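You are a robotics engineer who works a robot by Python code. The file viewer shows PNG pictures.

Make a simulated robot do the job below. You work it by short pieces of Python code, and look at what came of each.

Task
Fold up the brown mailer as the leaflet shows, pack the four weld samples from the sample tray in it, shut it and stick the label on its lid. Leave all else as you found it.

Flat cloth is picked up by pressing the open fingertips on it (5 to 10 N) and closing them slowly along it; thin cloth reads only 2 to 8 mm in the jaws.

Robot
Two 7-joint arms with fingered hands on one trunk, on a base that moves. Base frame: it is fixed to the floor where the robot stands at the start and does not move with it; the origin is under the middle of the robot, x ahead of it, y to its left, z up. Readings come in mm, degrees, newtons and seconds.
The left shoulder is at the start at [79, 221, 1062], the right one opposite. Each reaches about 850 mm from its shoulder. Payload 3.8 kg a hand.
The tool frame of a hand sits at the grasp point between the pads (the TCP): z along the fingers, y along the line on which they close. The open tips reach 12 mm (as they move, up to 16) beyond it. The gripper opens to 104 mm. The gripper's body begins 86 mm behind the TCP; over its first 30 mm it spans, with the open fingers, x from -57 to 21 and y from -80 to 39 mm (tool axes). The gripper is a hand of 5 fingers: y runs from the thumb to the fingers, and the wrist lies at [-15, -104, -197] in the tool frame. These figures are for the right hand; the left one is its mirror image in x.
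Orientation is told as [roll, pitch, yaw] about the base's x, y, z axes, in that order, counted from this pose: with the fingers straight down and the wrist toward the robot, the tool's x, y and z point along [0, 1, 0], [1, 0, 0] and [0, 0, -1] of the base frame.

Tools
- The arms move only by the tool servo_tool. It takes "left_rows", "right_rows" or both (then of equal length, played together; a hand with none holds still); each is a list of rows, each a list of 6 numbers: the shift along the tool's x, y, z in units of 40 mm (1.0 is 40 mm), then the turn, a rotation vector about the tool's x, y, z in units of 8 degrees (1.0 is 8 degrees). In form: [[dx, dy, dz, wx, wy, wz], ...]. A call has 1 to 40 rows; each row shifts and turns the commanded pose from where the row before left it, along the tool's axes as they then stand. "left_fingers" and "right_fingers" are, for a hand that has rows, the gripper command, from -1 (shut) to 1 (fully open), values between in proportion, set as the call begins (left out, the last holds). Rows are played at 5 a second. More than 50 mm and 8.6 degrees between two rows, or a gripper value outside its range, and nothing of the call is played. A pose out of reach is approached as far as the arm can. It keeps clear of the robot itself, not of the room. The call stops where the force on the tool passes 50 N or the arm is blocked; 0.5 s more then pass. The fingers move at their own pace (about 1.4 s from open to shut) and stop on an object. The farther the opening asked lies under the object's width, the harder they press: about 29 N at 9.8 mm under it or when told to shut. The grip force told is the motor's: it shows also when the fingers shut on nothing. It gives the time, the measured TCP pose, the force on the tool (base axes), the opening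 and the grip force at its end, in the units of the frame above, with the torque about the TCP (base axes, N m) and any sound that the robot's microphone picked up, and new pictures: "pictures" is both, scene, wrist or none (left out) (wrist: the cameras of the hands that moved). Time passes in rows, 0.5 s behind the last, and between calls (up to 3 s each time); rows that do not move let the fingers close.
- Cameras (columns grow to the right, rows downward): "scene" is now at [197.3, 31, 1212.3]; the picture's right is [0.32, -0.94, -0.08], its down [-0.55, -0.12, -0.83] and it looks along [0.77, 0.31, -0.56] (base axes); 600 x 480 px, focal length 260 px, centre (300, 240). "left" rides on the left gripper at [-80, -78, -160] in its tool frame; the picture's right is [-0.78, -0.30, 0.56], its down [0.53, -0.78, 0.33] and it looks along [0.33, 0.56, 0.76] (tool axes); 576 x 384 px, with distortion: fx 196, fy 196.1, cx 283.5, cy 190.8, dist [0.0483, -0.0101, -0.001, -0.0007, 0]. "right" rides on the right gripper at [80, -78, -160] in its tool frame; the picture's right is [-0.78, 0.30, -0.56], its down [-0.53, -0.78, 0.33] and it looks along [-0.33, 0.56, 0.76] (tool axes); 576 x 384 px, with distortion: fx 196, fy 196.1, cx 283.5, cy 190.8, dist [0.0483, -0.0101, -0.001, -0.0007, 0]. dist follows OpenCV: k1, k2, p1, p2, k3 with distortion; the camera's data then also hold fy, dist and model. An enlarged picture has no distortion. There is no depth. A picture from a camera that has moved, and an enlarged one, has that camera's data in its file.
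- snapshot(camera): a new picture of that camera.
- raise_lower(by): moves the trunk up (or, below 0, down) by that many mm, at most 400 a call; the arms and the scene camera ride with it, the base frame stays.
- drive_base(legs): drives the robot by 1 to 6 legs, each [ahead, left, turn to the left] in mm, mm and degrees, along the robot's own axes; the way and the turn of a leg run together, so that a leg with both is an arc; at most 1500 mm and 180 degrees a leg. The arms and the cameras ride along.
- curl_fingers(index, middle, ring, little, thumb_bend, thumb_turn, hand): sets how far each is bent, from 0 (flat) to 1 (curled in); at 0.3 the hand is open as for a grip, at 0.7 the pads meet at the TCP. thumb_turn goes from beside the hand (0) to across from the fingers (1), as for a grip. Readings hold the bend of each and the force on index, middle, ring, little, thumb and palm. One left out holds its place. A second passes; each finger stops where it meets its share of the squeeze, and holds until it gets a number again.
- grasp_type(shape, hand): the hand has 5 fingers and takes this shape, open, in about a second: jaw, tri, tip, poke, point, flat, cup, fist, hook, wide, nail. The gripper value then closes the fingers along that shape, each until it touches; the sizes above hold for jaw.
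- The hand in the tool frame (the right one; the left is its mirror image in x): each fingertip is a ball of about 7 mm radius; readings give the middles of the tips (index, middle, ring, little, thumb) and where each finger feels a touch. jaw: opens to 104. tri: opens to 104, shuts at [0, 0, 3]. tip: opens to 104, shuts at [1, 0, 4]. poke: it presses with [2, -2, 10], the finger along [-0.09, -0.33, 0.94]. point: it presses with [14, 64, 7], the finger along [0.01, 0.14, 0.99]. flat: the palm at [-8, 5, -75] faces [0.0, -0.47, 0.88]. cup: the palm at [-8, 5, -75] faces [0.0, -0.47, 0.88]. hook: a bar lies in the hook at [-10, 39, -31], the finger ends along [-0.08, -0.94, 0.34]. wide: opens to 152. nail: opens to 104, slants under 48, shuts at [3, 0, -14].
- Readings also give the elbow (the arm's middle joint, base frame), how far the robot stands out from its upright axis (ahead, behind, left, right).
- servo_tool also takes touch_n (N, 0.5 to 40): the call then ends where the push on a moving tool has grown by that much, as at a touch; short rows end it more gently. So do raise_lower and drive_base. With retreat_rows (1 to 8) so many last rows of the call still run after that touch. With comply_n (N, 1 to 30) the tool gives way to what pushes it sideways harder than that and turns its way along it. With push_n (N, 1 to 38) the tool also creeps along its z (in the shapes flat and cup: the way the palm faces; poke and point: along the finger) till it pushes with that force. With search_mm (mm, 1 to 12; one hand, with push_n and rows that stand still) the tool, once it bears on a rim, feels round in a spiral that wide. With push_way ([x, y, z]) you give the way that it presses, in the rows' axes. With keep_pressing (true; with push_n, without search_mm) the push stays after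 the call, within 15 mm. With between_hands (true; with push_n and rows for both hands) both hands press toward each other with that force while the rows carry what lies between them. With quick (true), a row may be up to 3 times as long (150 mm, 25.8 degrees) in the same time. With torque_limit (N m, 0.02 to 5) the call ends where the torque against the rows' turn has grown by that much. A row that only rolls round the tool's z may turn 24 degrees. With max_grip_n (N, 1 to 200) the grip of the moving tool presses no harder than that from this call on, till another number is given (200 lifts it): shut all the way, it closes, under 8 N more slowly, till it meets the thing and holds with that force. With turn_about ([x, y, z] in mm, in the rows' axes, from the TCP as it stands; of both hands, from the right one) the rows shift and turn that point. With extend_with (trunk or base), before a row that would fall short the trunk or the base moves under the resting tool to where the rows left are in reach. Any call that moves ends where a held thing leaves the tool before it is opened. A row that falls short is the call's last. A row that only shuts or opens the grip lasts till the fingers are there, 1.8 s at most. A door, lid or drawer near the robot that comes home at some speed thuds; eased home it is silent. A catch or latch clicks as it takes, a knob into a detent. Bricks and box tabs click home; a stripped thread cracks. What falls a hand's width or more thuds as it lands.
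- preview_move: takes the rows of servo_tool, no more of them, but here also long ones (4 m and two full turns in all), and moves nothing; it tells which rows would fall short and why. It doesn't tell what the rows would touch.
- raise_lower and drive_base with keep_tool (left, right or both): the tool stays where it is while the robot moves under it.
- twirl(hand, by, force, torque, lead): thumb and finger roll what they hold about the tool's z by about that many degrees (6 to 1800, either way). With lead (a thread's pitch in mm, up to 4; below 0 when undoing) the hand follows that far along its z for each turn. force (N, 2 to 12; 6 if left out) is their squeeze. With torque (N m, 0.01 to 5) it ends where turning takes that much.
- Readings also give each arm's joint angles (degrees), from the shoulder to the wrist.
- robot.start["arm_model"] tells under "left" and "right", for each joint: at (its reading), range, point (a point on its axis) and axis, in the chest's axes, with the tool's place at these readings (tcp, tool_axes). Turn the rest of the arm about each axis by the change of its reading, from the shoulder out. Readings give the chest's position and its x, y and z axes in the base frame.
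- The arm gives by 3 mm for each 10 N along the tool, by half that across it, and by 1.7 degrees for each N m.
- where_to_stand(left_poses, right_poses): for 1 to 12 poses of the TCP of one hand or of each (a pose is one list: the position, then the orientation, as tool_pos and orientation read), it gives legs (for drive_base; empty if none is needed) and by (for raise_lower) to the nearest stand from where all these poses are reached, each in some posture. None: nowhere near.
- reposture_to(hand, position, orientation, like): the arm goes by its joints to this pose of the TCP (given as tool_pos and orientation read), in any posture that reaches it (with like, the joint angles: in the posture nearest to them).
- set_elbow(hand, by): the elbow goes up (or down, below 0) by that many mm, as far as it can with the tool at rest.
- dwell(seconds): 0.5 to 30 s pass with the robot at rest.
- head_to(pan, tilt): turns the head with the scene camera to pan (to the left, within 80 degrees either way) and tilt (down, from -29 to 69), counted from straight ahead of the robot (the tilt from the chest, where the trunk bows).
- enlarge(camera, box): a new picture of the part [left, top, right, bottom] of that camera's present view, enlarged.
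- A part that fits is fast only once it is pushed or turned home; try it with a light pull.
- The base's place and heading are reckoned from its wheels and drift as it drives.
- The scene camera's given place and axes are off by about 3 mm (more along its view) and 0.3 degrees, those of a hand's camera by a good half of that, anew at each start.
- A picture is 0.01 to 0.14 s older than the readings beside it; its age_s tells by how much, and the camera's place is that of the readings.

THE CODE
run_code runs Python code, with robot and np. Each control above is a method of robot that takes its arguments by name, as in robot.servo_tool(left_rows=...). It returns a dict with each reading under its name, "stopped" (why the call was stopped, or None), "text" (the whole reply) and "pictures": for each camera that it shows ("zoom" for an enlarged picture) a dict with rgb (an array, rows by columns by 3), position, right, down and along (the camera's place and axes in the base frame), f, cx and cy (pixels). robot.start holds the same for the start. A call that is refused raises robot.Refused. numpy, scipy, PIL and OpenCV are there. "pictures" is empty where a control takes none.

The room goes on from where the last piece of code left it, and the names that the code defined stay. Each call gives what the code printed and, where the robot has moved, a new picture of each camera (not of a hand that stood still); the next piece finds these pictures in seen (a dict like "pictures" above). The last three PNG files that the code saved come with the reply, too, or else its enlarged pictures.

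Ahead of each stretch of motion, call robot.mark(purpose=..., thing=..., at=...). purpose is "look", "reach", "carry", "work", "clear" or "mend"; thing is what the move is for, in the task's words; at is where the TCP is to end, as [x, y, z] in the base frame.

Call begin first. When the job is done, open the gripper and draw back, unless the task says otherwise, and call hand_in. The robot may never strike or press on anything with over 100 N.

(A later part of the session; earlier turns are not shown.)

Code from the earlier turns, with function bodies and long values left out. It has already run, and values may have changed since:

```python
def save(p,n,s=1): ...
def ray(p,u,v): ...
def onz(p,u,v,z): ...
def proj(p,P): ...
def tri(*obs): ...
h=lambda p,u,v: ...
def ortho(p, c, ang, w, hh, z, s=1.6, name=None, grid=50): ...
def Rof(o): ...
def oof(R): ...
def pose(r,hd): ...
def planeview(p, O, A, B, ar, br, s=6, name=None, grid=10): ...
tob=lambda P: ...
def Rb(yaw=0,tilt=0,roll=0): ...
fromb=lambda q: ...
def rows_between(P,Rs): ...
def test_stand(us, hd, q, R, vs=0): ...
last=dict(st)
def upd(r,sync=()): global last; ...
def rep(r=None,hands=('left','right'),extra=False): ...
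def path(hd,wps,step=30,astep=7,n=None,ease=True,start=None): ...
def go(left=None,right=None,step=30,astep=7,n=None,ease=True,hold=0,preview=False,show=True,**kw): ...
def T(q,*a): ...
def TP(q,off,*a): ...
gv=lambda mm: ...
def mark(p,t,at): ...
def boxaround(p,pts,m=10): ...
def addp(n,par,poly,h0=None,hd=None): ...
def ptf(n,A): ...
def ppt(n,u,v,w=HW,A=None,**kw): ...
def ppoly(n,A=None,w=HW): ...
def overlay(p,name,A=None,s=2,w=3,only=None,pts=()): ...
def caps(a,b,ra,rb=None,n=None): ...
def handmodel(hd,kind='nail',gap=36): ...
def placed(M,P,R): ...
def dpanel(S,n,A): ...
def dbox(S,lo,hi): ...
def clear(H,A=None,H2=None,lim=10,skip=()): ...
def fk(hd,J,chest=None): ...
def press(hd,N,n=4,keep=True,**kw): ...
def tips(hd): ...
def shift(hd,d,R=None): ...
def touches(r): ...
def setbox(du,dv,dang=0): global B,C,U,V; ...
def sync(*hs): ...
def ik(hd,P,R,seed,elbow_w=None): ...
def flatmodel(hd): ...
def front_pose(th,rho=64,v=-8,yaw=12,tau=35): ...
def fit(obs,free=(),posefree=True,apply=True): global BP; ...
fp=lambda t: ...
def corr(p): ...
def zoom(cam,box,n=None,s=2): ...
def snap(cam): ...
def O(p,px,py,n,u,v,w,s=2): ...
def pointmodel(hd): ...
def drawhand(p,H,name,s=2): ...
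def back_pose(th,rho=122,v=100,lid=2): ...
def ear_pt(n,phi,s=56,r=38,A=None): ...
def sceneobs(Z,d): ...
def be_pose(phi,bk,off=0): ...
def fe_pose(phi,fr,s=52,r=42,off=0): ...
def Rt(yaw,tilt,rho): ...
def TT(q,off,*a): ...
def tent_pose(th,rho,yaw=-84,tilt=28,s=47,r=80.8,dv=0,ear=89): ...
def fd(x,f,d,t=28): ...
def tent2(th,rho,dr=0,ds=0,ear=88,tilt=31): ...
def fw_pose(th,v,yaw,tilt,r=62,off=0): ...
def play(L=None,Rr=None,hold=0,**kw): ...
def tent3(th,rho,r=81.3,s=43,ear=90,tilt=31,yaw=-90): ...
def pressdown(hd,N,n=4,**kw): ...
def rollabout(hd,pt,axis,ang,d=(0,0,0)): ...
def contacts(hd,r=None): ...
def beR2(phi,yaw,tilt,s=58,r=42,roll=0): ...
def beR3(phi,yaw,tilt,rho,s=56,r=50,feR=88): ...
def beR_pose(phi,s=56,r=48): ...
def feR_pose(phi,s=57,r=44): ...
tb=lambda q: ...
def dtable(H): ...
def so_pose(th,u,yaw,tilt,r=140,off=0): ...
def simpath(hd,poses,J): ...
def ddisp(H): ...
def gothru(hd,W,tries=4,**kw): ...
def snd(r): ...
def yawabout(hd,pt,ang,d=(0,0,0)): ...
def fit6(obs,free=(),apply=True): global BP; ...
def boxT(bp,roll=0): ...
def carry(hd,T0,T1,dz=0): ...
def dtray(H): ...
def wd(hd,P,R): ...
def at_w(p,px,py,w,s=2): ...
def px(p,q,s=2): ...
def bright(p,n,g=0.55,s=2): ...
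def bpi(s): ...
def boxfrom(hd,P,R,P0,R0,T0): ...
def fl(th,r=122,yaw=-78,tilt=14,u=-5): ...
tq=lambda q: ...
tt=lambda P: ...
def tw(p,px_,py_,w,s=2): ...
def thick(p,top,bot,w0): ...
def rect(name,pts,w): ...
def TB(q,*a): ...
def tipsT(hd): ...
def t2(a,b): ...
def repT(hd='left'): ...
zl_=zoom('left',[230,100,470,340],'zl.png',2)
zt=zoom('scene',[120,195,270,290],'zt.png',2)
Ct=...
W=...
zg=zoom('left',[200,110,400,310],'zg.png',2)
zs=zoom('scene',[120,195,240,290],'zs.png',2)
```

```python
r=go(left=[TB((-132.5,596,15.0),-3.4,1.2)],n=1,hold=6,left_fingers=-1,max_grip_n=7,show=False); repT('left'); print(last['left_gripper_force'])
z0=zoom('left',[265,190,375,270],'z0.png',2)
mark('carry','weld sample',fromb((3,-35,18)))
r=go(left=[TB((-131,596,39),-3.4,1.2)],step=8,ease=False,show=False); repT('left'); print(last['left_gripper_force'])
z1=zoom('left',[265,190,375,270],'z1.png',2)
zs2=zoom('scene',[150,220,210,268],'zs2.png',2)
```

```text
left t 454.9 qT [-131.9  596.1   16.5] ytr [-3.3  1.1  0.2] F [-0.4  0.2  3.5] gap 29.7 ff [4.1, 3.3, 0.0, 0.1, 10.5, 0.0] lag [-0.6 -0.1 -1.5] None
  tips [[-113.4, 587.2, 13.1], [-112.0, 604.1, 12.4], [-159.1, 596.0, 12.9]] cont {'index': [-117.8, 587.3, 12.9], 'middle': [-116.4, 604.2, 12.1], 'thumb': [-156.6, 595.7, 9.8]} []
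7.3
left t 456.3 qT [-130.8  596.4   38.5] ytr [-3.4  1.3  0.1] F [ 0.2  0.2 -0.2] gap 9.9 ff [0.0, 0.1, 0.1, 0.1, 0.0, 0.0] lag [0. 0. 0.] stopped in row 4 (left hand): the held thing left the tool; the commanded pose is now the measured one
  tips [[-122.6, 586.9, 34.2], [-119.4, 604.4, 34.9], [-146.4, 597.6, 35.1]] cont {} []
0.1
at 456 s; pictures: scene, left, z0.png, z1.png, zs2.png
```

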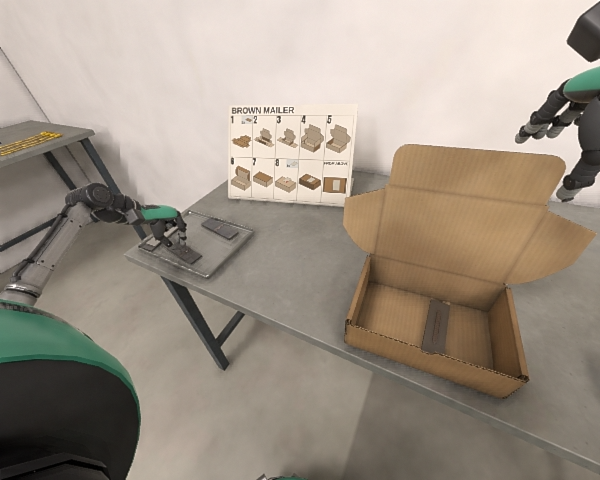

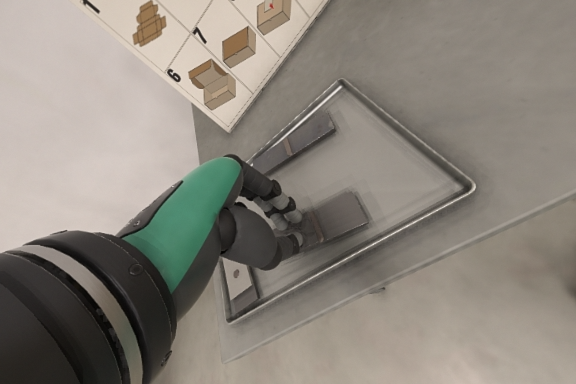

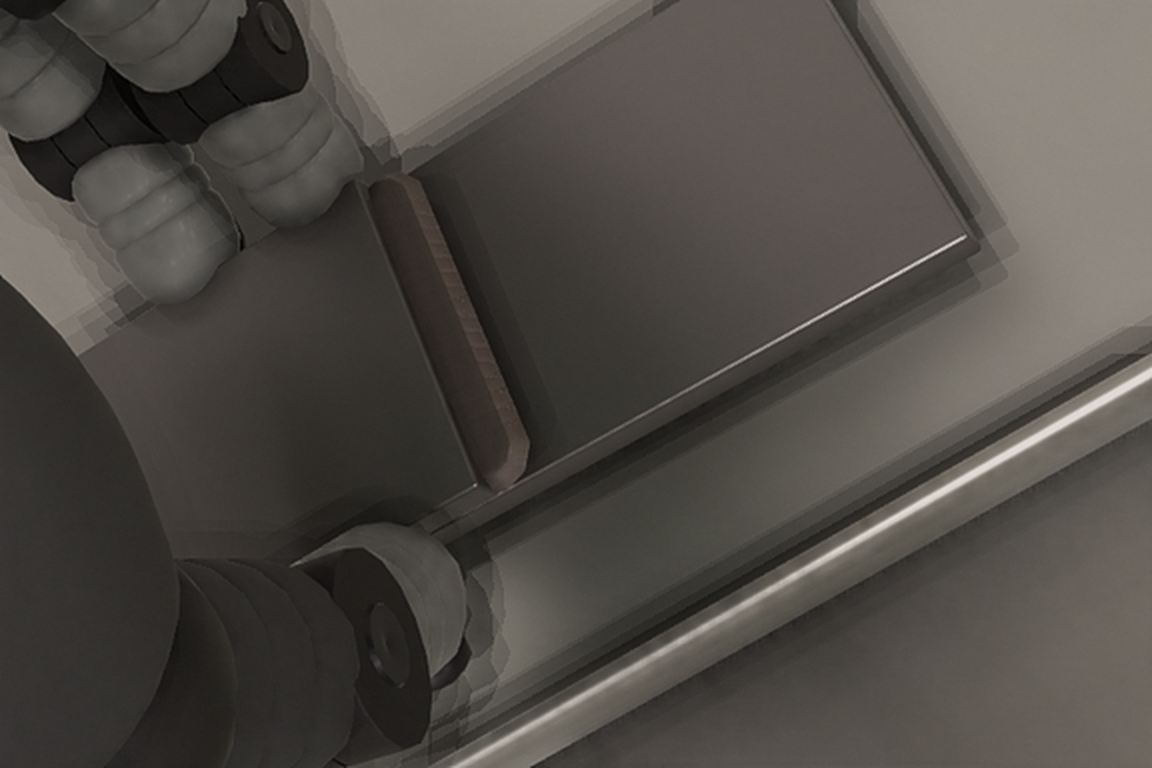

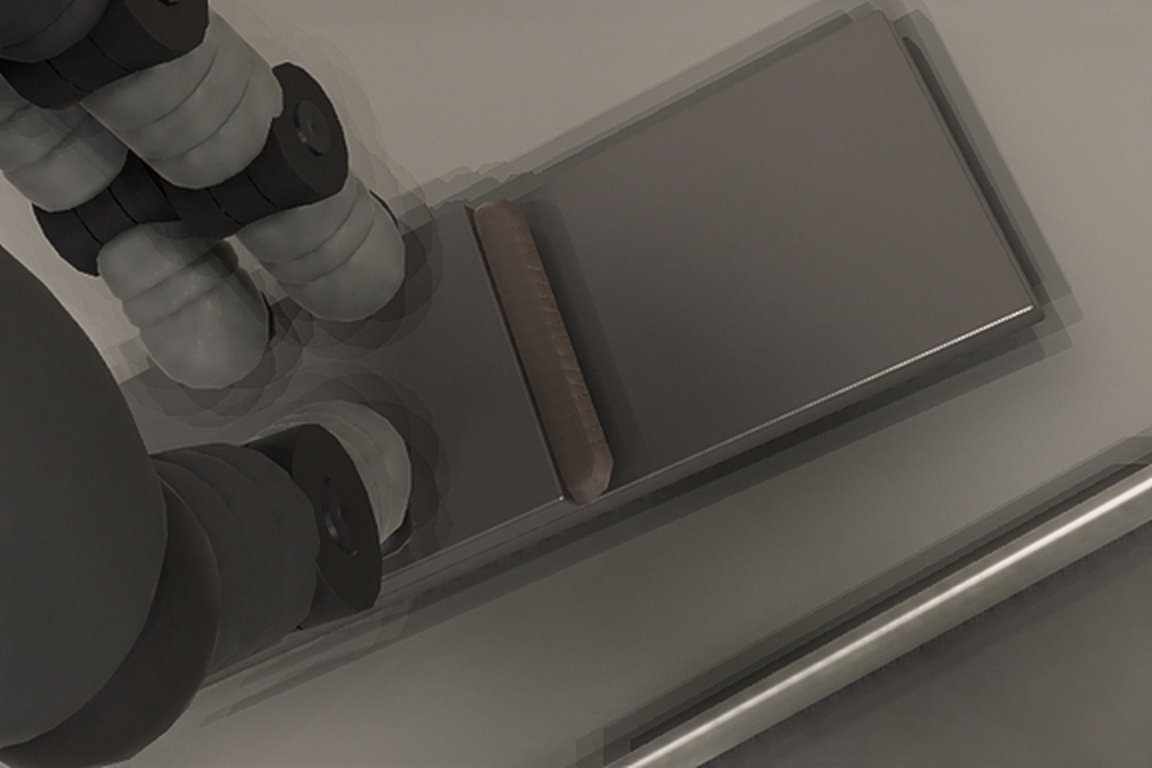

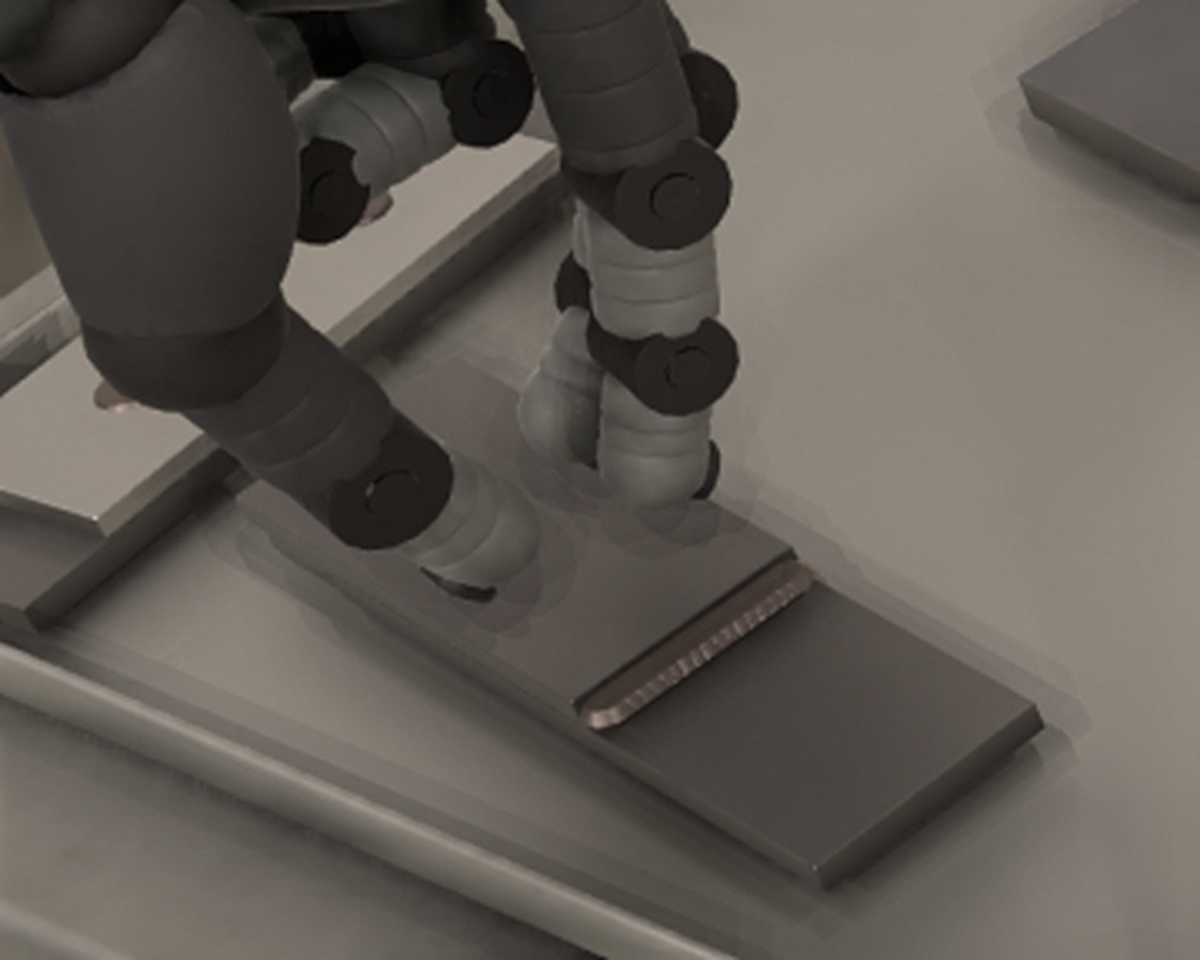

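```python
for nm,a,b in [('lo near',(1031,307),(815,867)),('lo far',(881,10),(1034,702)),('up near',(561,497),(572,703)),('up far',(466,206),(790,549))]:
    print(nm,t2((z1,*a),(zs2,*b)))
print('up left near',tw(zs2,235,492,11).round(1),'far',tw(zs2,440,362,11).round(1))
print('lo near bottom',t2((z1,1043,316),(zs2,821,885)))
print(last['left_fingertips'],last['left_bend'])
```

```text
lo near (array([-154.4,  533.3,    6.5]), [0.6, 0.6])
lo far (array([-119.4,  528.5,    6.2]), [0.8, 0.8])
up near (array([-147.8,  582.5,   11.3]), [0.5, 0.5])
up far (array([-113.2,  577.7,   11. ]), [0.7, 0.7])
up left near [-135.3  663.3   11. ] far [-102.9  658.    11. ]
lo near bottom (array([-154.9,  533. ,    3.8]), [0.6, 0.6])
[[-9.0, 8.7, 4.5], [8.7, 10.9, 3.9], [25.5, -7.3, -55.9], [35.9, -8.2, -62.0], [0.3, -15.7, 3.0]] [0.68, 0.67, 0.95, 0.96, 0.64, 1.0]
at 456 s; pictures: none, as the robot has not moved
```

```python
mark('mend','weld sample',tq((-112,594,0)))
upd(robot.grasp_type(shape='nail',hand='left'))
r=go(left=[TB((-121,595,30),-7.7,0),TB((-120.5,595,24),-7.7,0)],n=4,ease=False,left_fingers=0.12,show=False); repT('left'); print(last['left_fingertips'])
zs2=zoom('scene',[150,220,210,268],'zs2.png',2)
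```

```text
left t 458.6 qT [-119.5  593.    23. ] ytr [-7.8  0.1  0. ] F [-0.6  0.6 -1.2] gap 59.4 ff [0.0, 0.0, 0.0, 0.0, 0.0, 0.1] lag [-1.  2.  1.] None
  tips [[-83.4, 588.5, 29.7], [-122.8, 603.4, 70.6], [-155.8, 597.4, 29.1]] cont {} []
[[0.5, 36.4, -6.6], [9.9, -4.6, -47.6], [25.5, -7.3, -55.9], [35.9, -8.2, -62.0], [-0.5, -36.6, -6.2]]
at 459 s; pictures: scene, left, zs2.png
```

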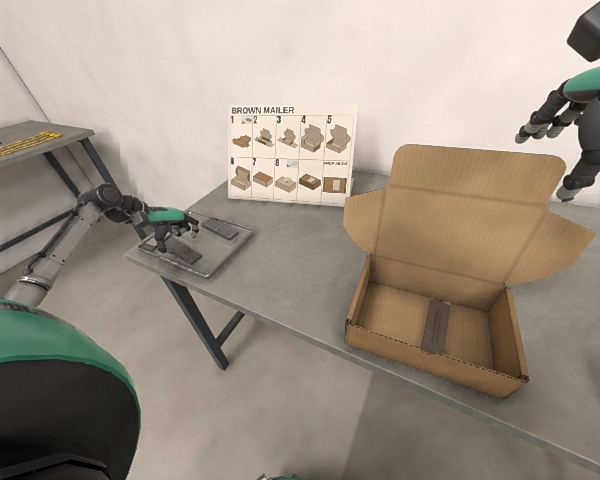

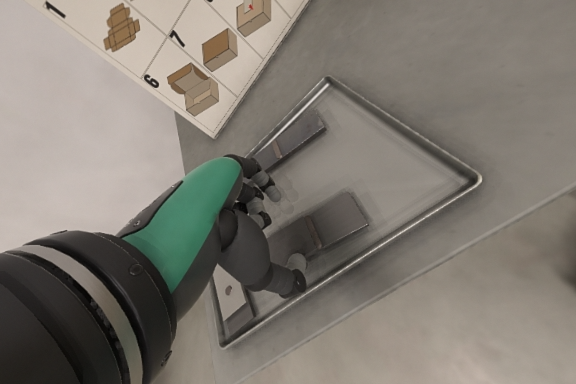

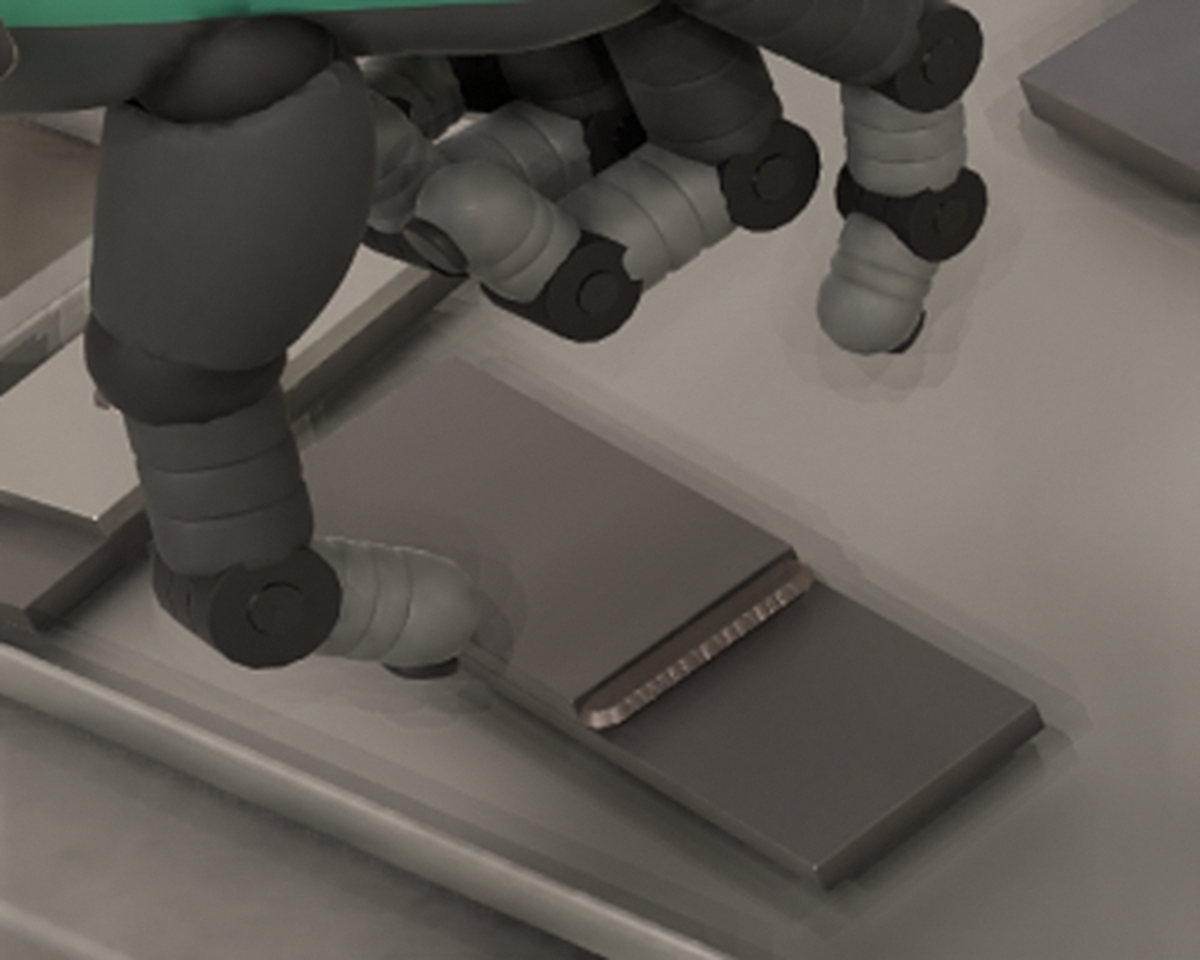

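```python
r=go(left=[TB((-119.5,594.3,12),-7.7,0),TB((-116,594,9),-7.7,0),TB((-108,593,7.8),-7.7,0),TB((-100,592,7.5),-7.7,0)],step=6,ease=False,show=False); repT('left')
z1=zoom('left',[265,190,375,270],'z1.png',2)
zs2=zoom('scene',[155,220,215,268],'zs2.png',2)
```

```text
left t 460.2 qT [-99.7 591.6   6. ] ytr [-7.7  0.3  0. ] F [-0.5 -0.2  0.4] gap 58.0 ff [0.4, 0.0, 0.1, 0.0, 0.8, 0.0] lag [-0.3  0.4  1.5] None
  tips [[-63.6, 587.2, 12.8], [-103.2, 602.0, 53.6], [-136.4, 597.2, 13.8]] cont {'index': [-66.0, 584.2, 2.9], 'thumb': [-129.2, 596.5, 14.3]} []
at 460 s; pictures: scene, left, z1.png, zs2.png
```

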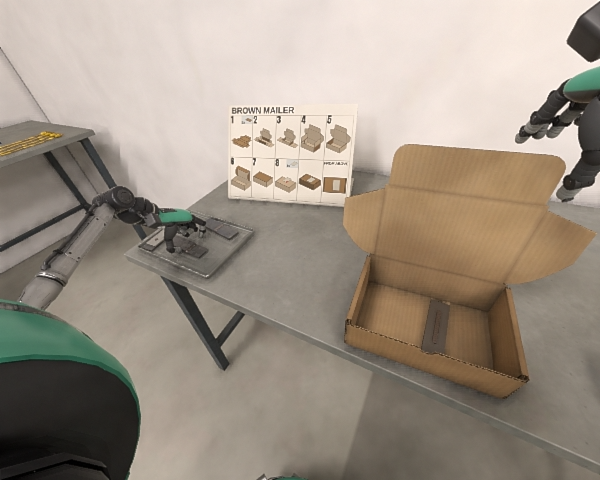

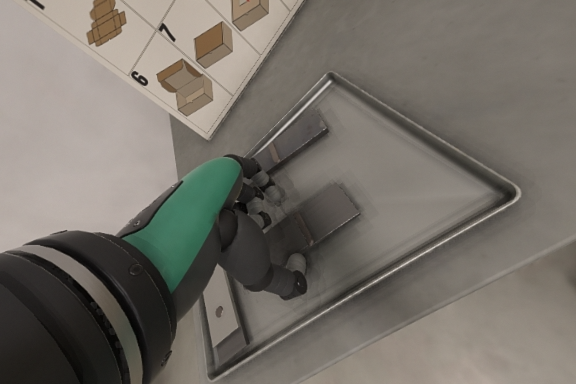

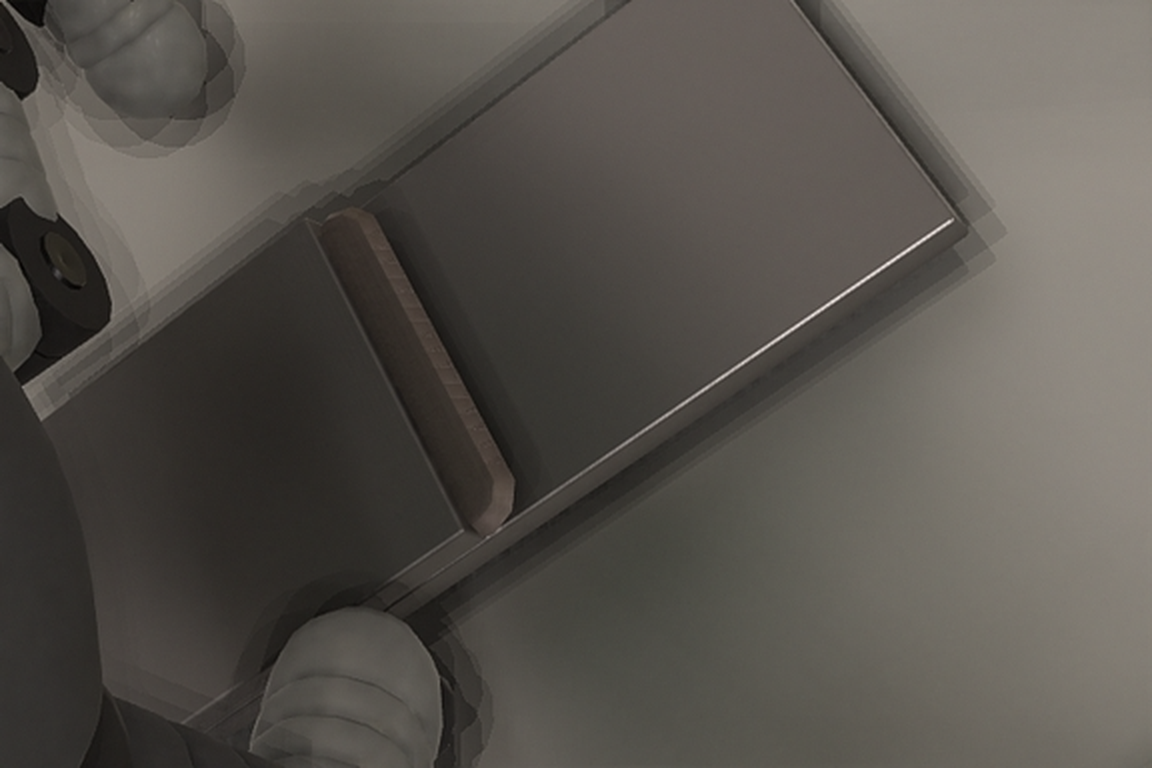

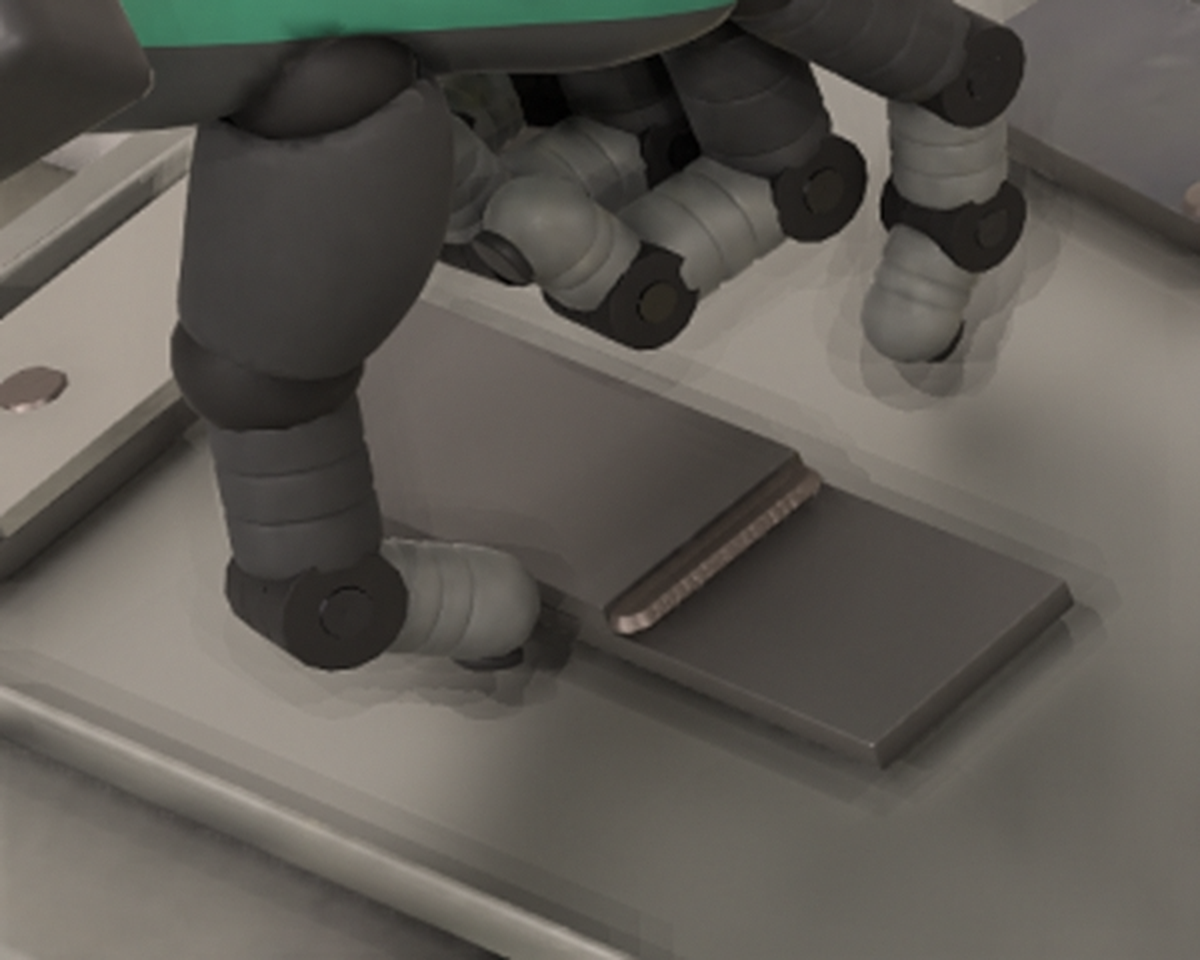

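```python
pp={}
for nm,a,b in [('lo near',(951,221),(872,745)),('up near',(463,529),(606,614)),('up far',(308,221),(797,452))]:
    pp[nm]=t2((z1,*a),(zs2,*b)); print(nm,pp[nm])
print(tw(z1,40,422,11.2).round(1),tw(z1,308,221,11.2).round(1),tw(z1,463,529,11.2).round(1),tw(z1,951,221,6.6).round(1),tw(z1,497,527,6.6).round(1))
```

```text
lo near (array([-130.4,  529. ,    7.8]), [1.1, 1.1])
up near (array([-128.8,  577.5,   12.5]), [0.9, 0.9])
up far (array([-94. , 576.5,  12.6]), [1.5, 1.5])
[-93.2 613.5  11.2] [-94.9 576.9  11.2] [-129.2  578.1   11.2] [-131.1  529.3    6.6] [-129.2  576.9    6.6]
at 460 s; pictures: none, as the robot has not moved
```

```python
r=go(left=[TB((-111.2,593,6.5),-2.2,0.5)],n=3,ease=False,left_fingers=-0.115,show=False); repT('left'); print(last['left_fingertips'])
r=go(left=[TB((-111.2,593,-7),-2.2,0.5)],step=3,ease=False,touch_n=3,show=False); repT('left')
zs1=zoom('scene',[155,220,215,268],'zs1.png',2)
r=upd(robot.servo_tool(left_rows=[[0]*6]*7,left_fingers=-1,max_grip_n=10,push_n=3)); repT('left'); print(last['left_gripper_force'],last['left_fingertips'])
z0=zoom('left',[255,180,365,280],'z0.png',2)
zs2=zoom('scene',[155,220,215,268],'zs2.png',2)
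```

```text
left t 461.3 qT [-112.   592.3    6.5] ytr [-2.2  0.8  0.1] F [-0.1  0.9 -0.5] gap 47.1 ff [0.0, 0.0, 0.1, 0.0, 0.1, 0.1] lag [0.8 0.7 0. ] None
  tips [[-84.5, 590.7, 20.3], [-116.3, 601.6, 55.0], [-142.7, 593.4, 18.2]] cont {} []
[[-0.5, 27.7, -13.4], [9.2, -4.0, -48.5], [25.0, -7.8, -57.0], [36.0, -8.8, -62.5], [0.0, -30.6, -12.1]]
left t 462.8 qT [-110.2  594.2   -2.2] ytr [-2.3  0.7  0.3] F [ 0.9 -0.7  0.5] gap 45.7 ff [0.0, 0.1, 0.0, 0.0, 0.8, 0.0] lag [0. 0. 0.] stopped in row 5 (left hand): the force on the tool changed by as much as was asked; the commanded pose now lies on the row's line, as far along as the tool got
  tips [[-81.0, 591.7, 12.1], [-115.1, 603.5, 45.1], [-140.4, 594.0, 12.8]] cont {'thumb': [-136.0, 597.0, 5.0]} []
left t 465.4 qT [-111.5  593.3   -2.5] ytr [-2.2  0.7  0.3] F [-1.3  1.2  3.4] gap 30.1 ff [9.7, 0.0, 0.1, 0.1, 11.6, 0.0] lag [1.3 0.9 0.3] None
  tips [[-90.5, 589.2, 12.0], [-114.6, 602.2, 55.2], [-136.3, 591.8, 10.9]] cont {'index': [-94.3, 592.3, 9.5], 'thumb': [-131.5, 593.6, 8.3]} []
9.8 [[-3.2, 21.3, -14.3], [9.1, -2.8, -57.7], [24.8, -4.8, -65.0], [37.3, -6.0, -70.0], [-2.4, -24.6, -13.7]]
at 465 s; pictures: scene, left, zs1.png, z0.png, zs2.png
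```

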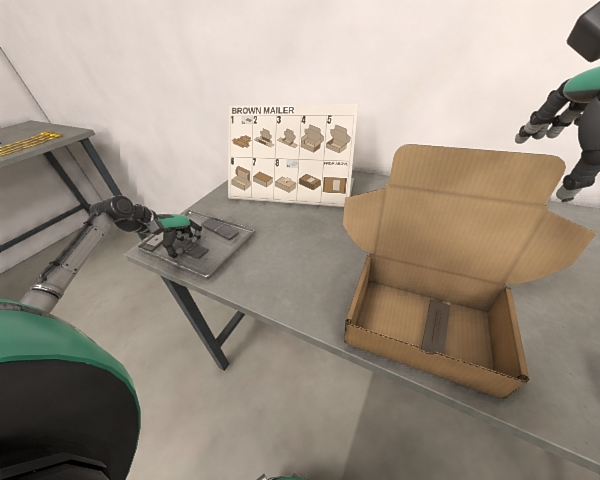

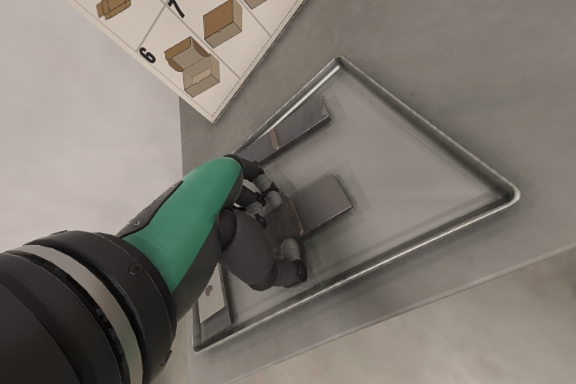

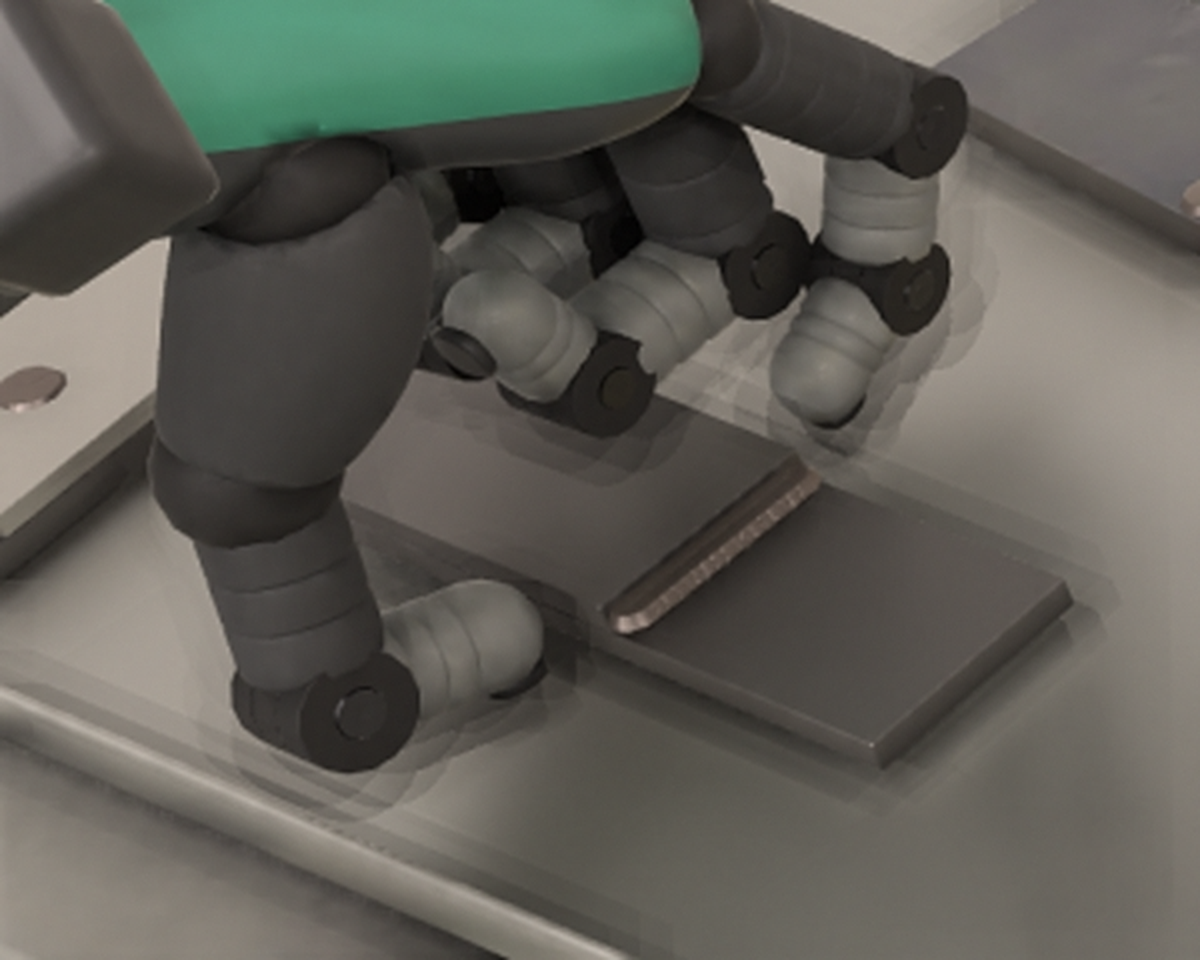

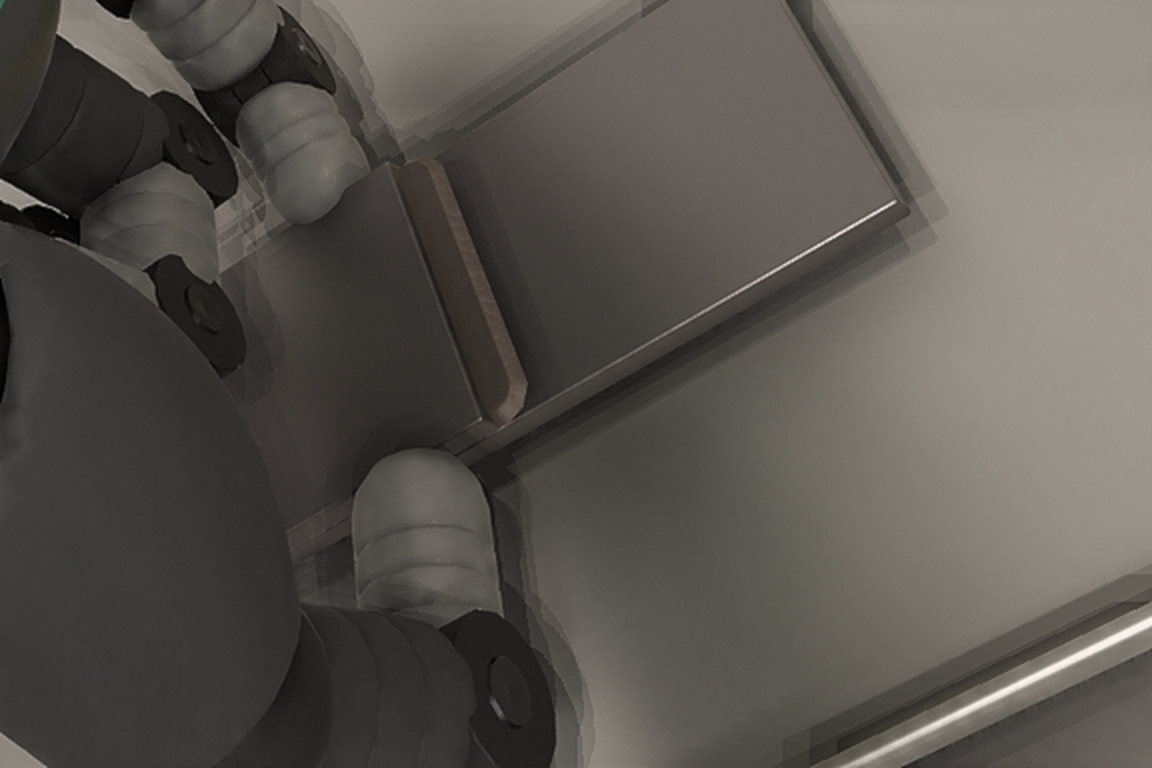

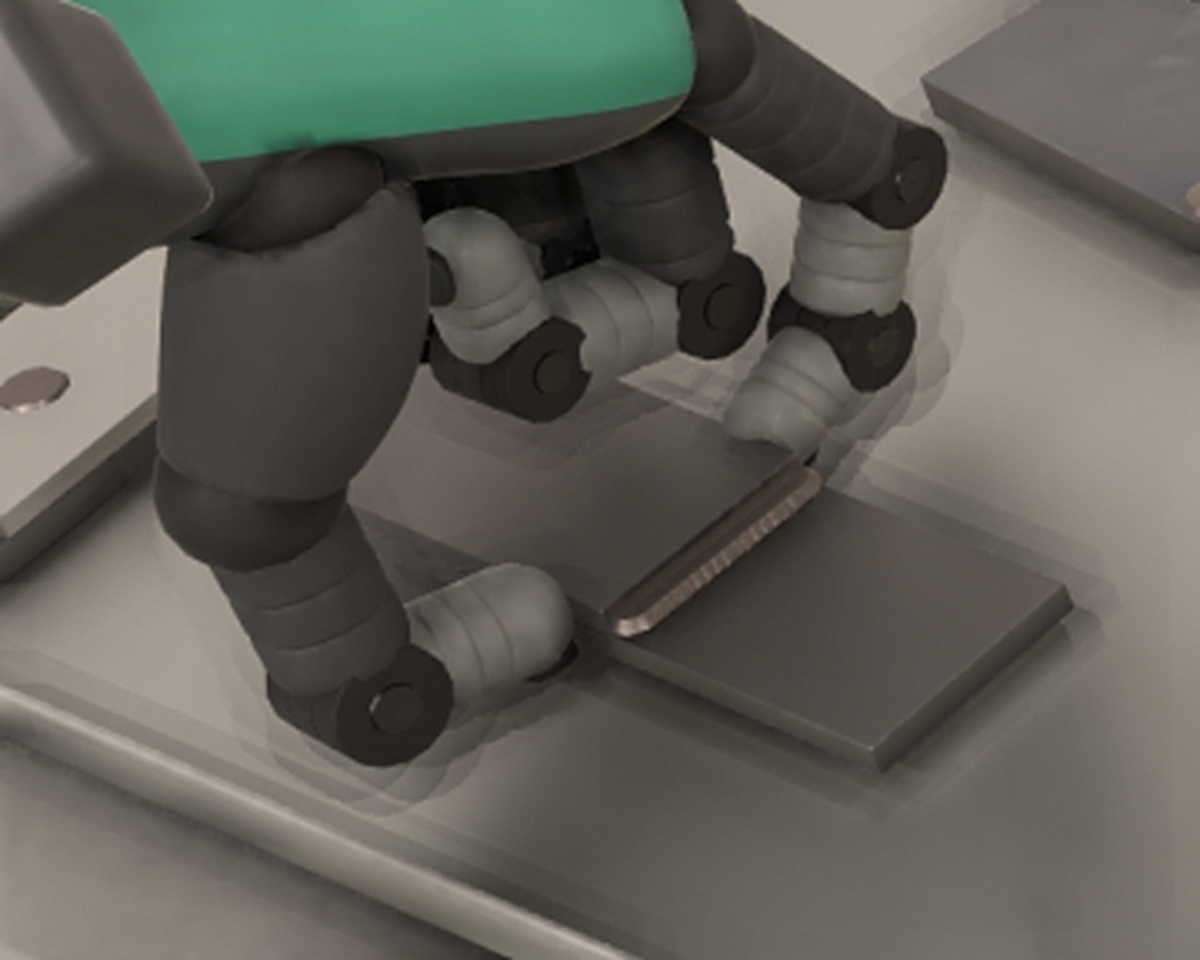

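```python
mark('carry','weld sample',fromb((3,-35,0)))
r=upd(robot.servo_tool(left_rows=[[0,0,-0.2,0,0,0]]*3)); sync('left'); repT('left'); print(last['left_gripper_force'],last['left_fingertips'],last['left_wrist_torque'])
z1=zoom('left',[255,180,365,280],'z1.png',2)
zs2=zoom('scene',[155,215,215,263],'zs2.png',2)
```

```text
left t 466.4 qT [-109.6  593.1   20. ] ytr [-2.3  0.7  0.2] F [-0.9  0.2 -2.2] gap 29.1 ff [9.0, 0.0, 0.1, 0.0, 9.0, 0.0] lag [0. 0. 0.] None
  tips [[-88.9, 589.3, 33.4], [-112.7, 602.2, 77.7], [-134.4, 591.7, 33.4]] cont {'index': [-93.4, 590.4, 31.4], 'thumb': [-128.9, 593.0, 31.9]} []
10.0 [[-2.9, 21.0, -13.2], [9.1, -2.8, -57.7], [24.8, -4.8, -65.0], [37.3, -6.0, -70.0], [-2.4, -24.6, -13.7]] [-0.04, 0.01, -0.02]
at 466 s; pictures: scene, left, z1.png, zs2.png
```

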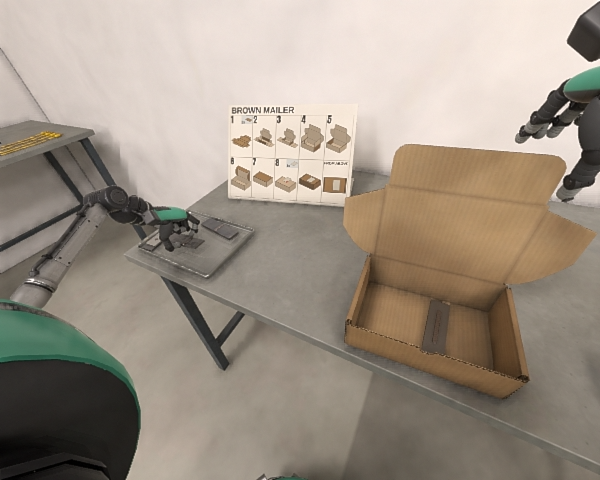

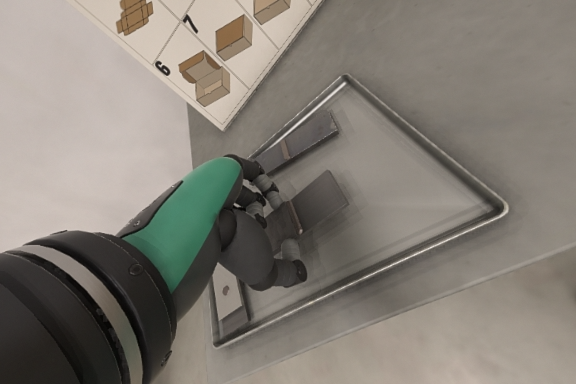

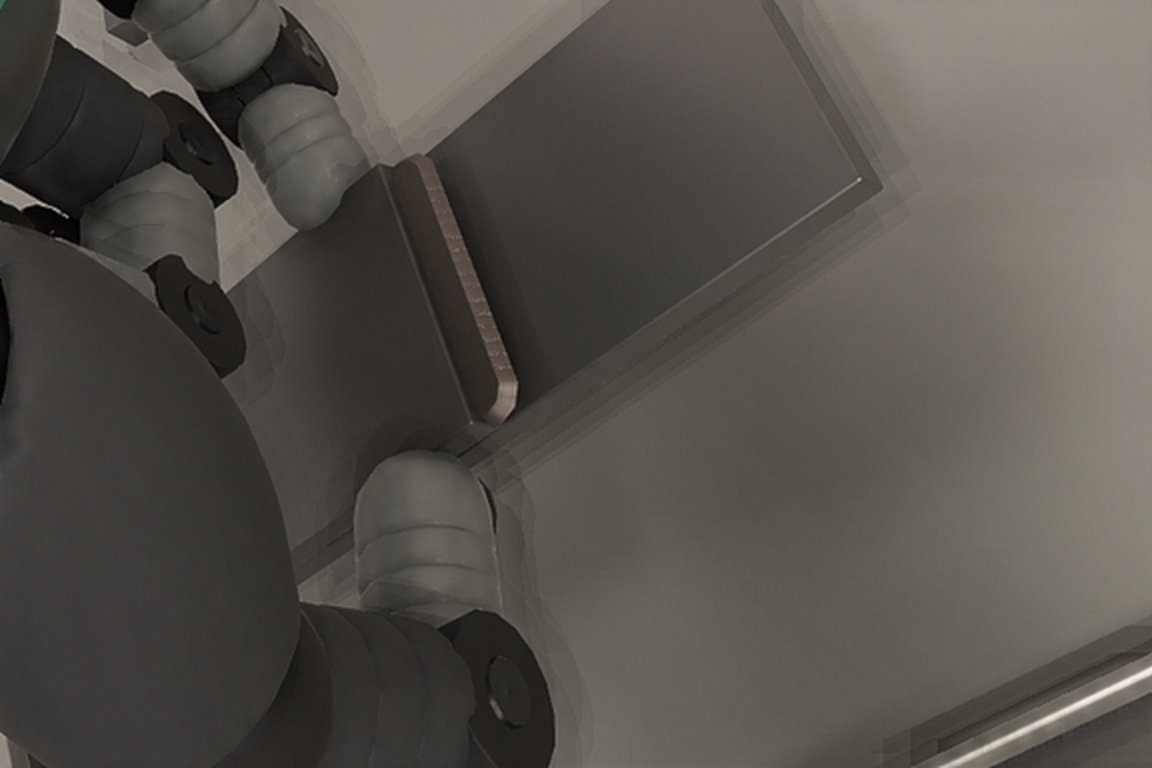

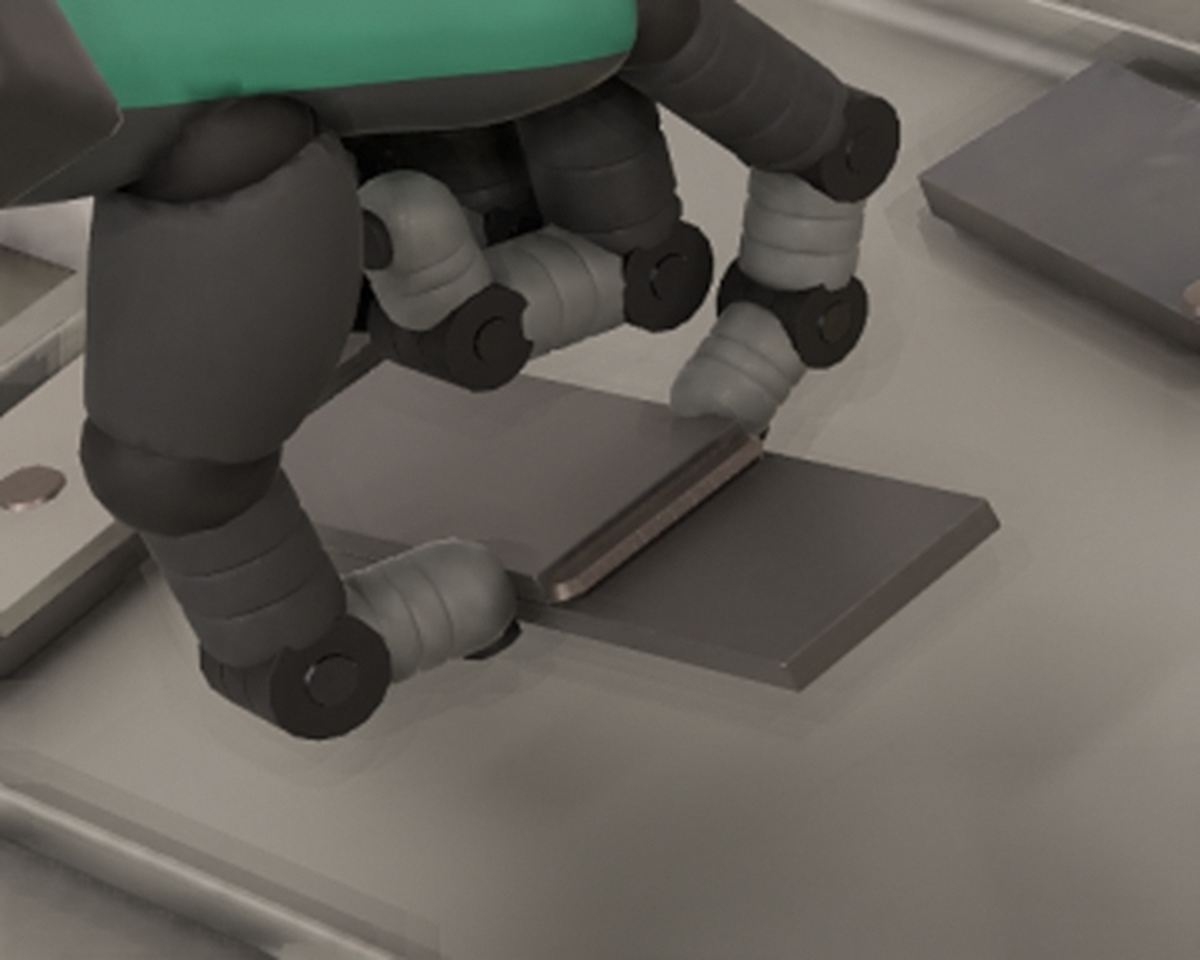

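```python
W=[TB((-109,588,42),-3,0.5),TB((-106,540,56),-10,0.5),TB((-100,400,58),-35,0.5),TB((-98,345,62),-46,0.5)]
r=go(left=W,step=32,astep=7,show=False); repT('left'); print(last['left_gripper_force'],last['left_fingertips'])
z2=zoom('left',[255,180,365,280],'z2.png',2)
x,y=proj(snap('scene'),pose(last,'left')[0])[0]
zs2=zoom('scene',[int(x-40),int(y-40),int(x+40),int(y+24)],'zs2.png',2)
```

```text
left t 468.9 qT [-97.6 345.8  61.2] ytr [-46.2   0.6  -0.2] F [ 0.4  0.2 -3.6] gap 29.0 ff [9.8, 0.0, 0.0, 0.0, 9.8, 0.1] lag [-0.4 -0.8  0.8] None
  tips [[-85.2, 328.8, 74.6], [-93.6, 354.2, 120.2], [-116.4, 362.0, 74.6]] cont {'index': [-87.9, 332.5, 73.3], 'thumb': [-111.9, 359.2, 71.9]} []
9.9 [[-2.9, 21.0, -13.2], [8.5, -2.7, -59.1], [26.7, -4.4, -65.5], [37.3, -6.0, -70.0], [-2.4, -24.6, -13.7]]
at 469 s; pictures: scene, left, z2.png, zs2.png
```

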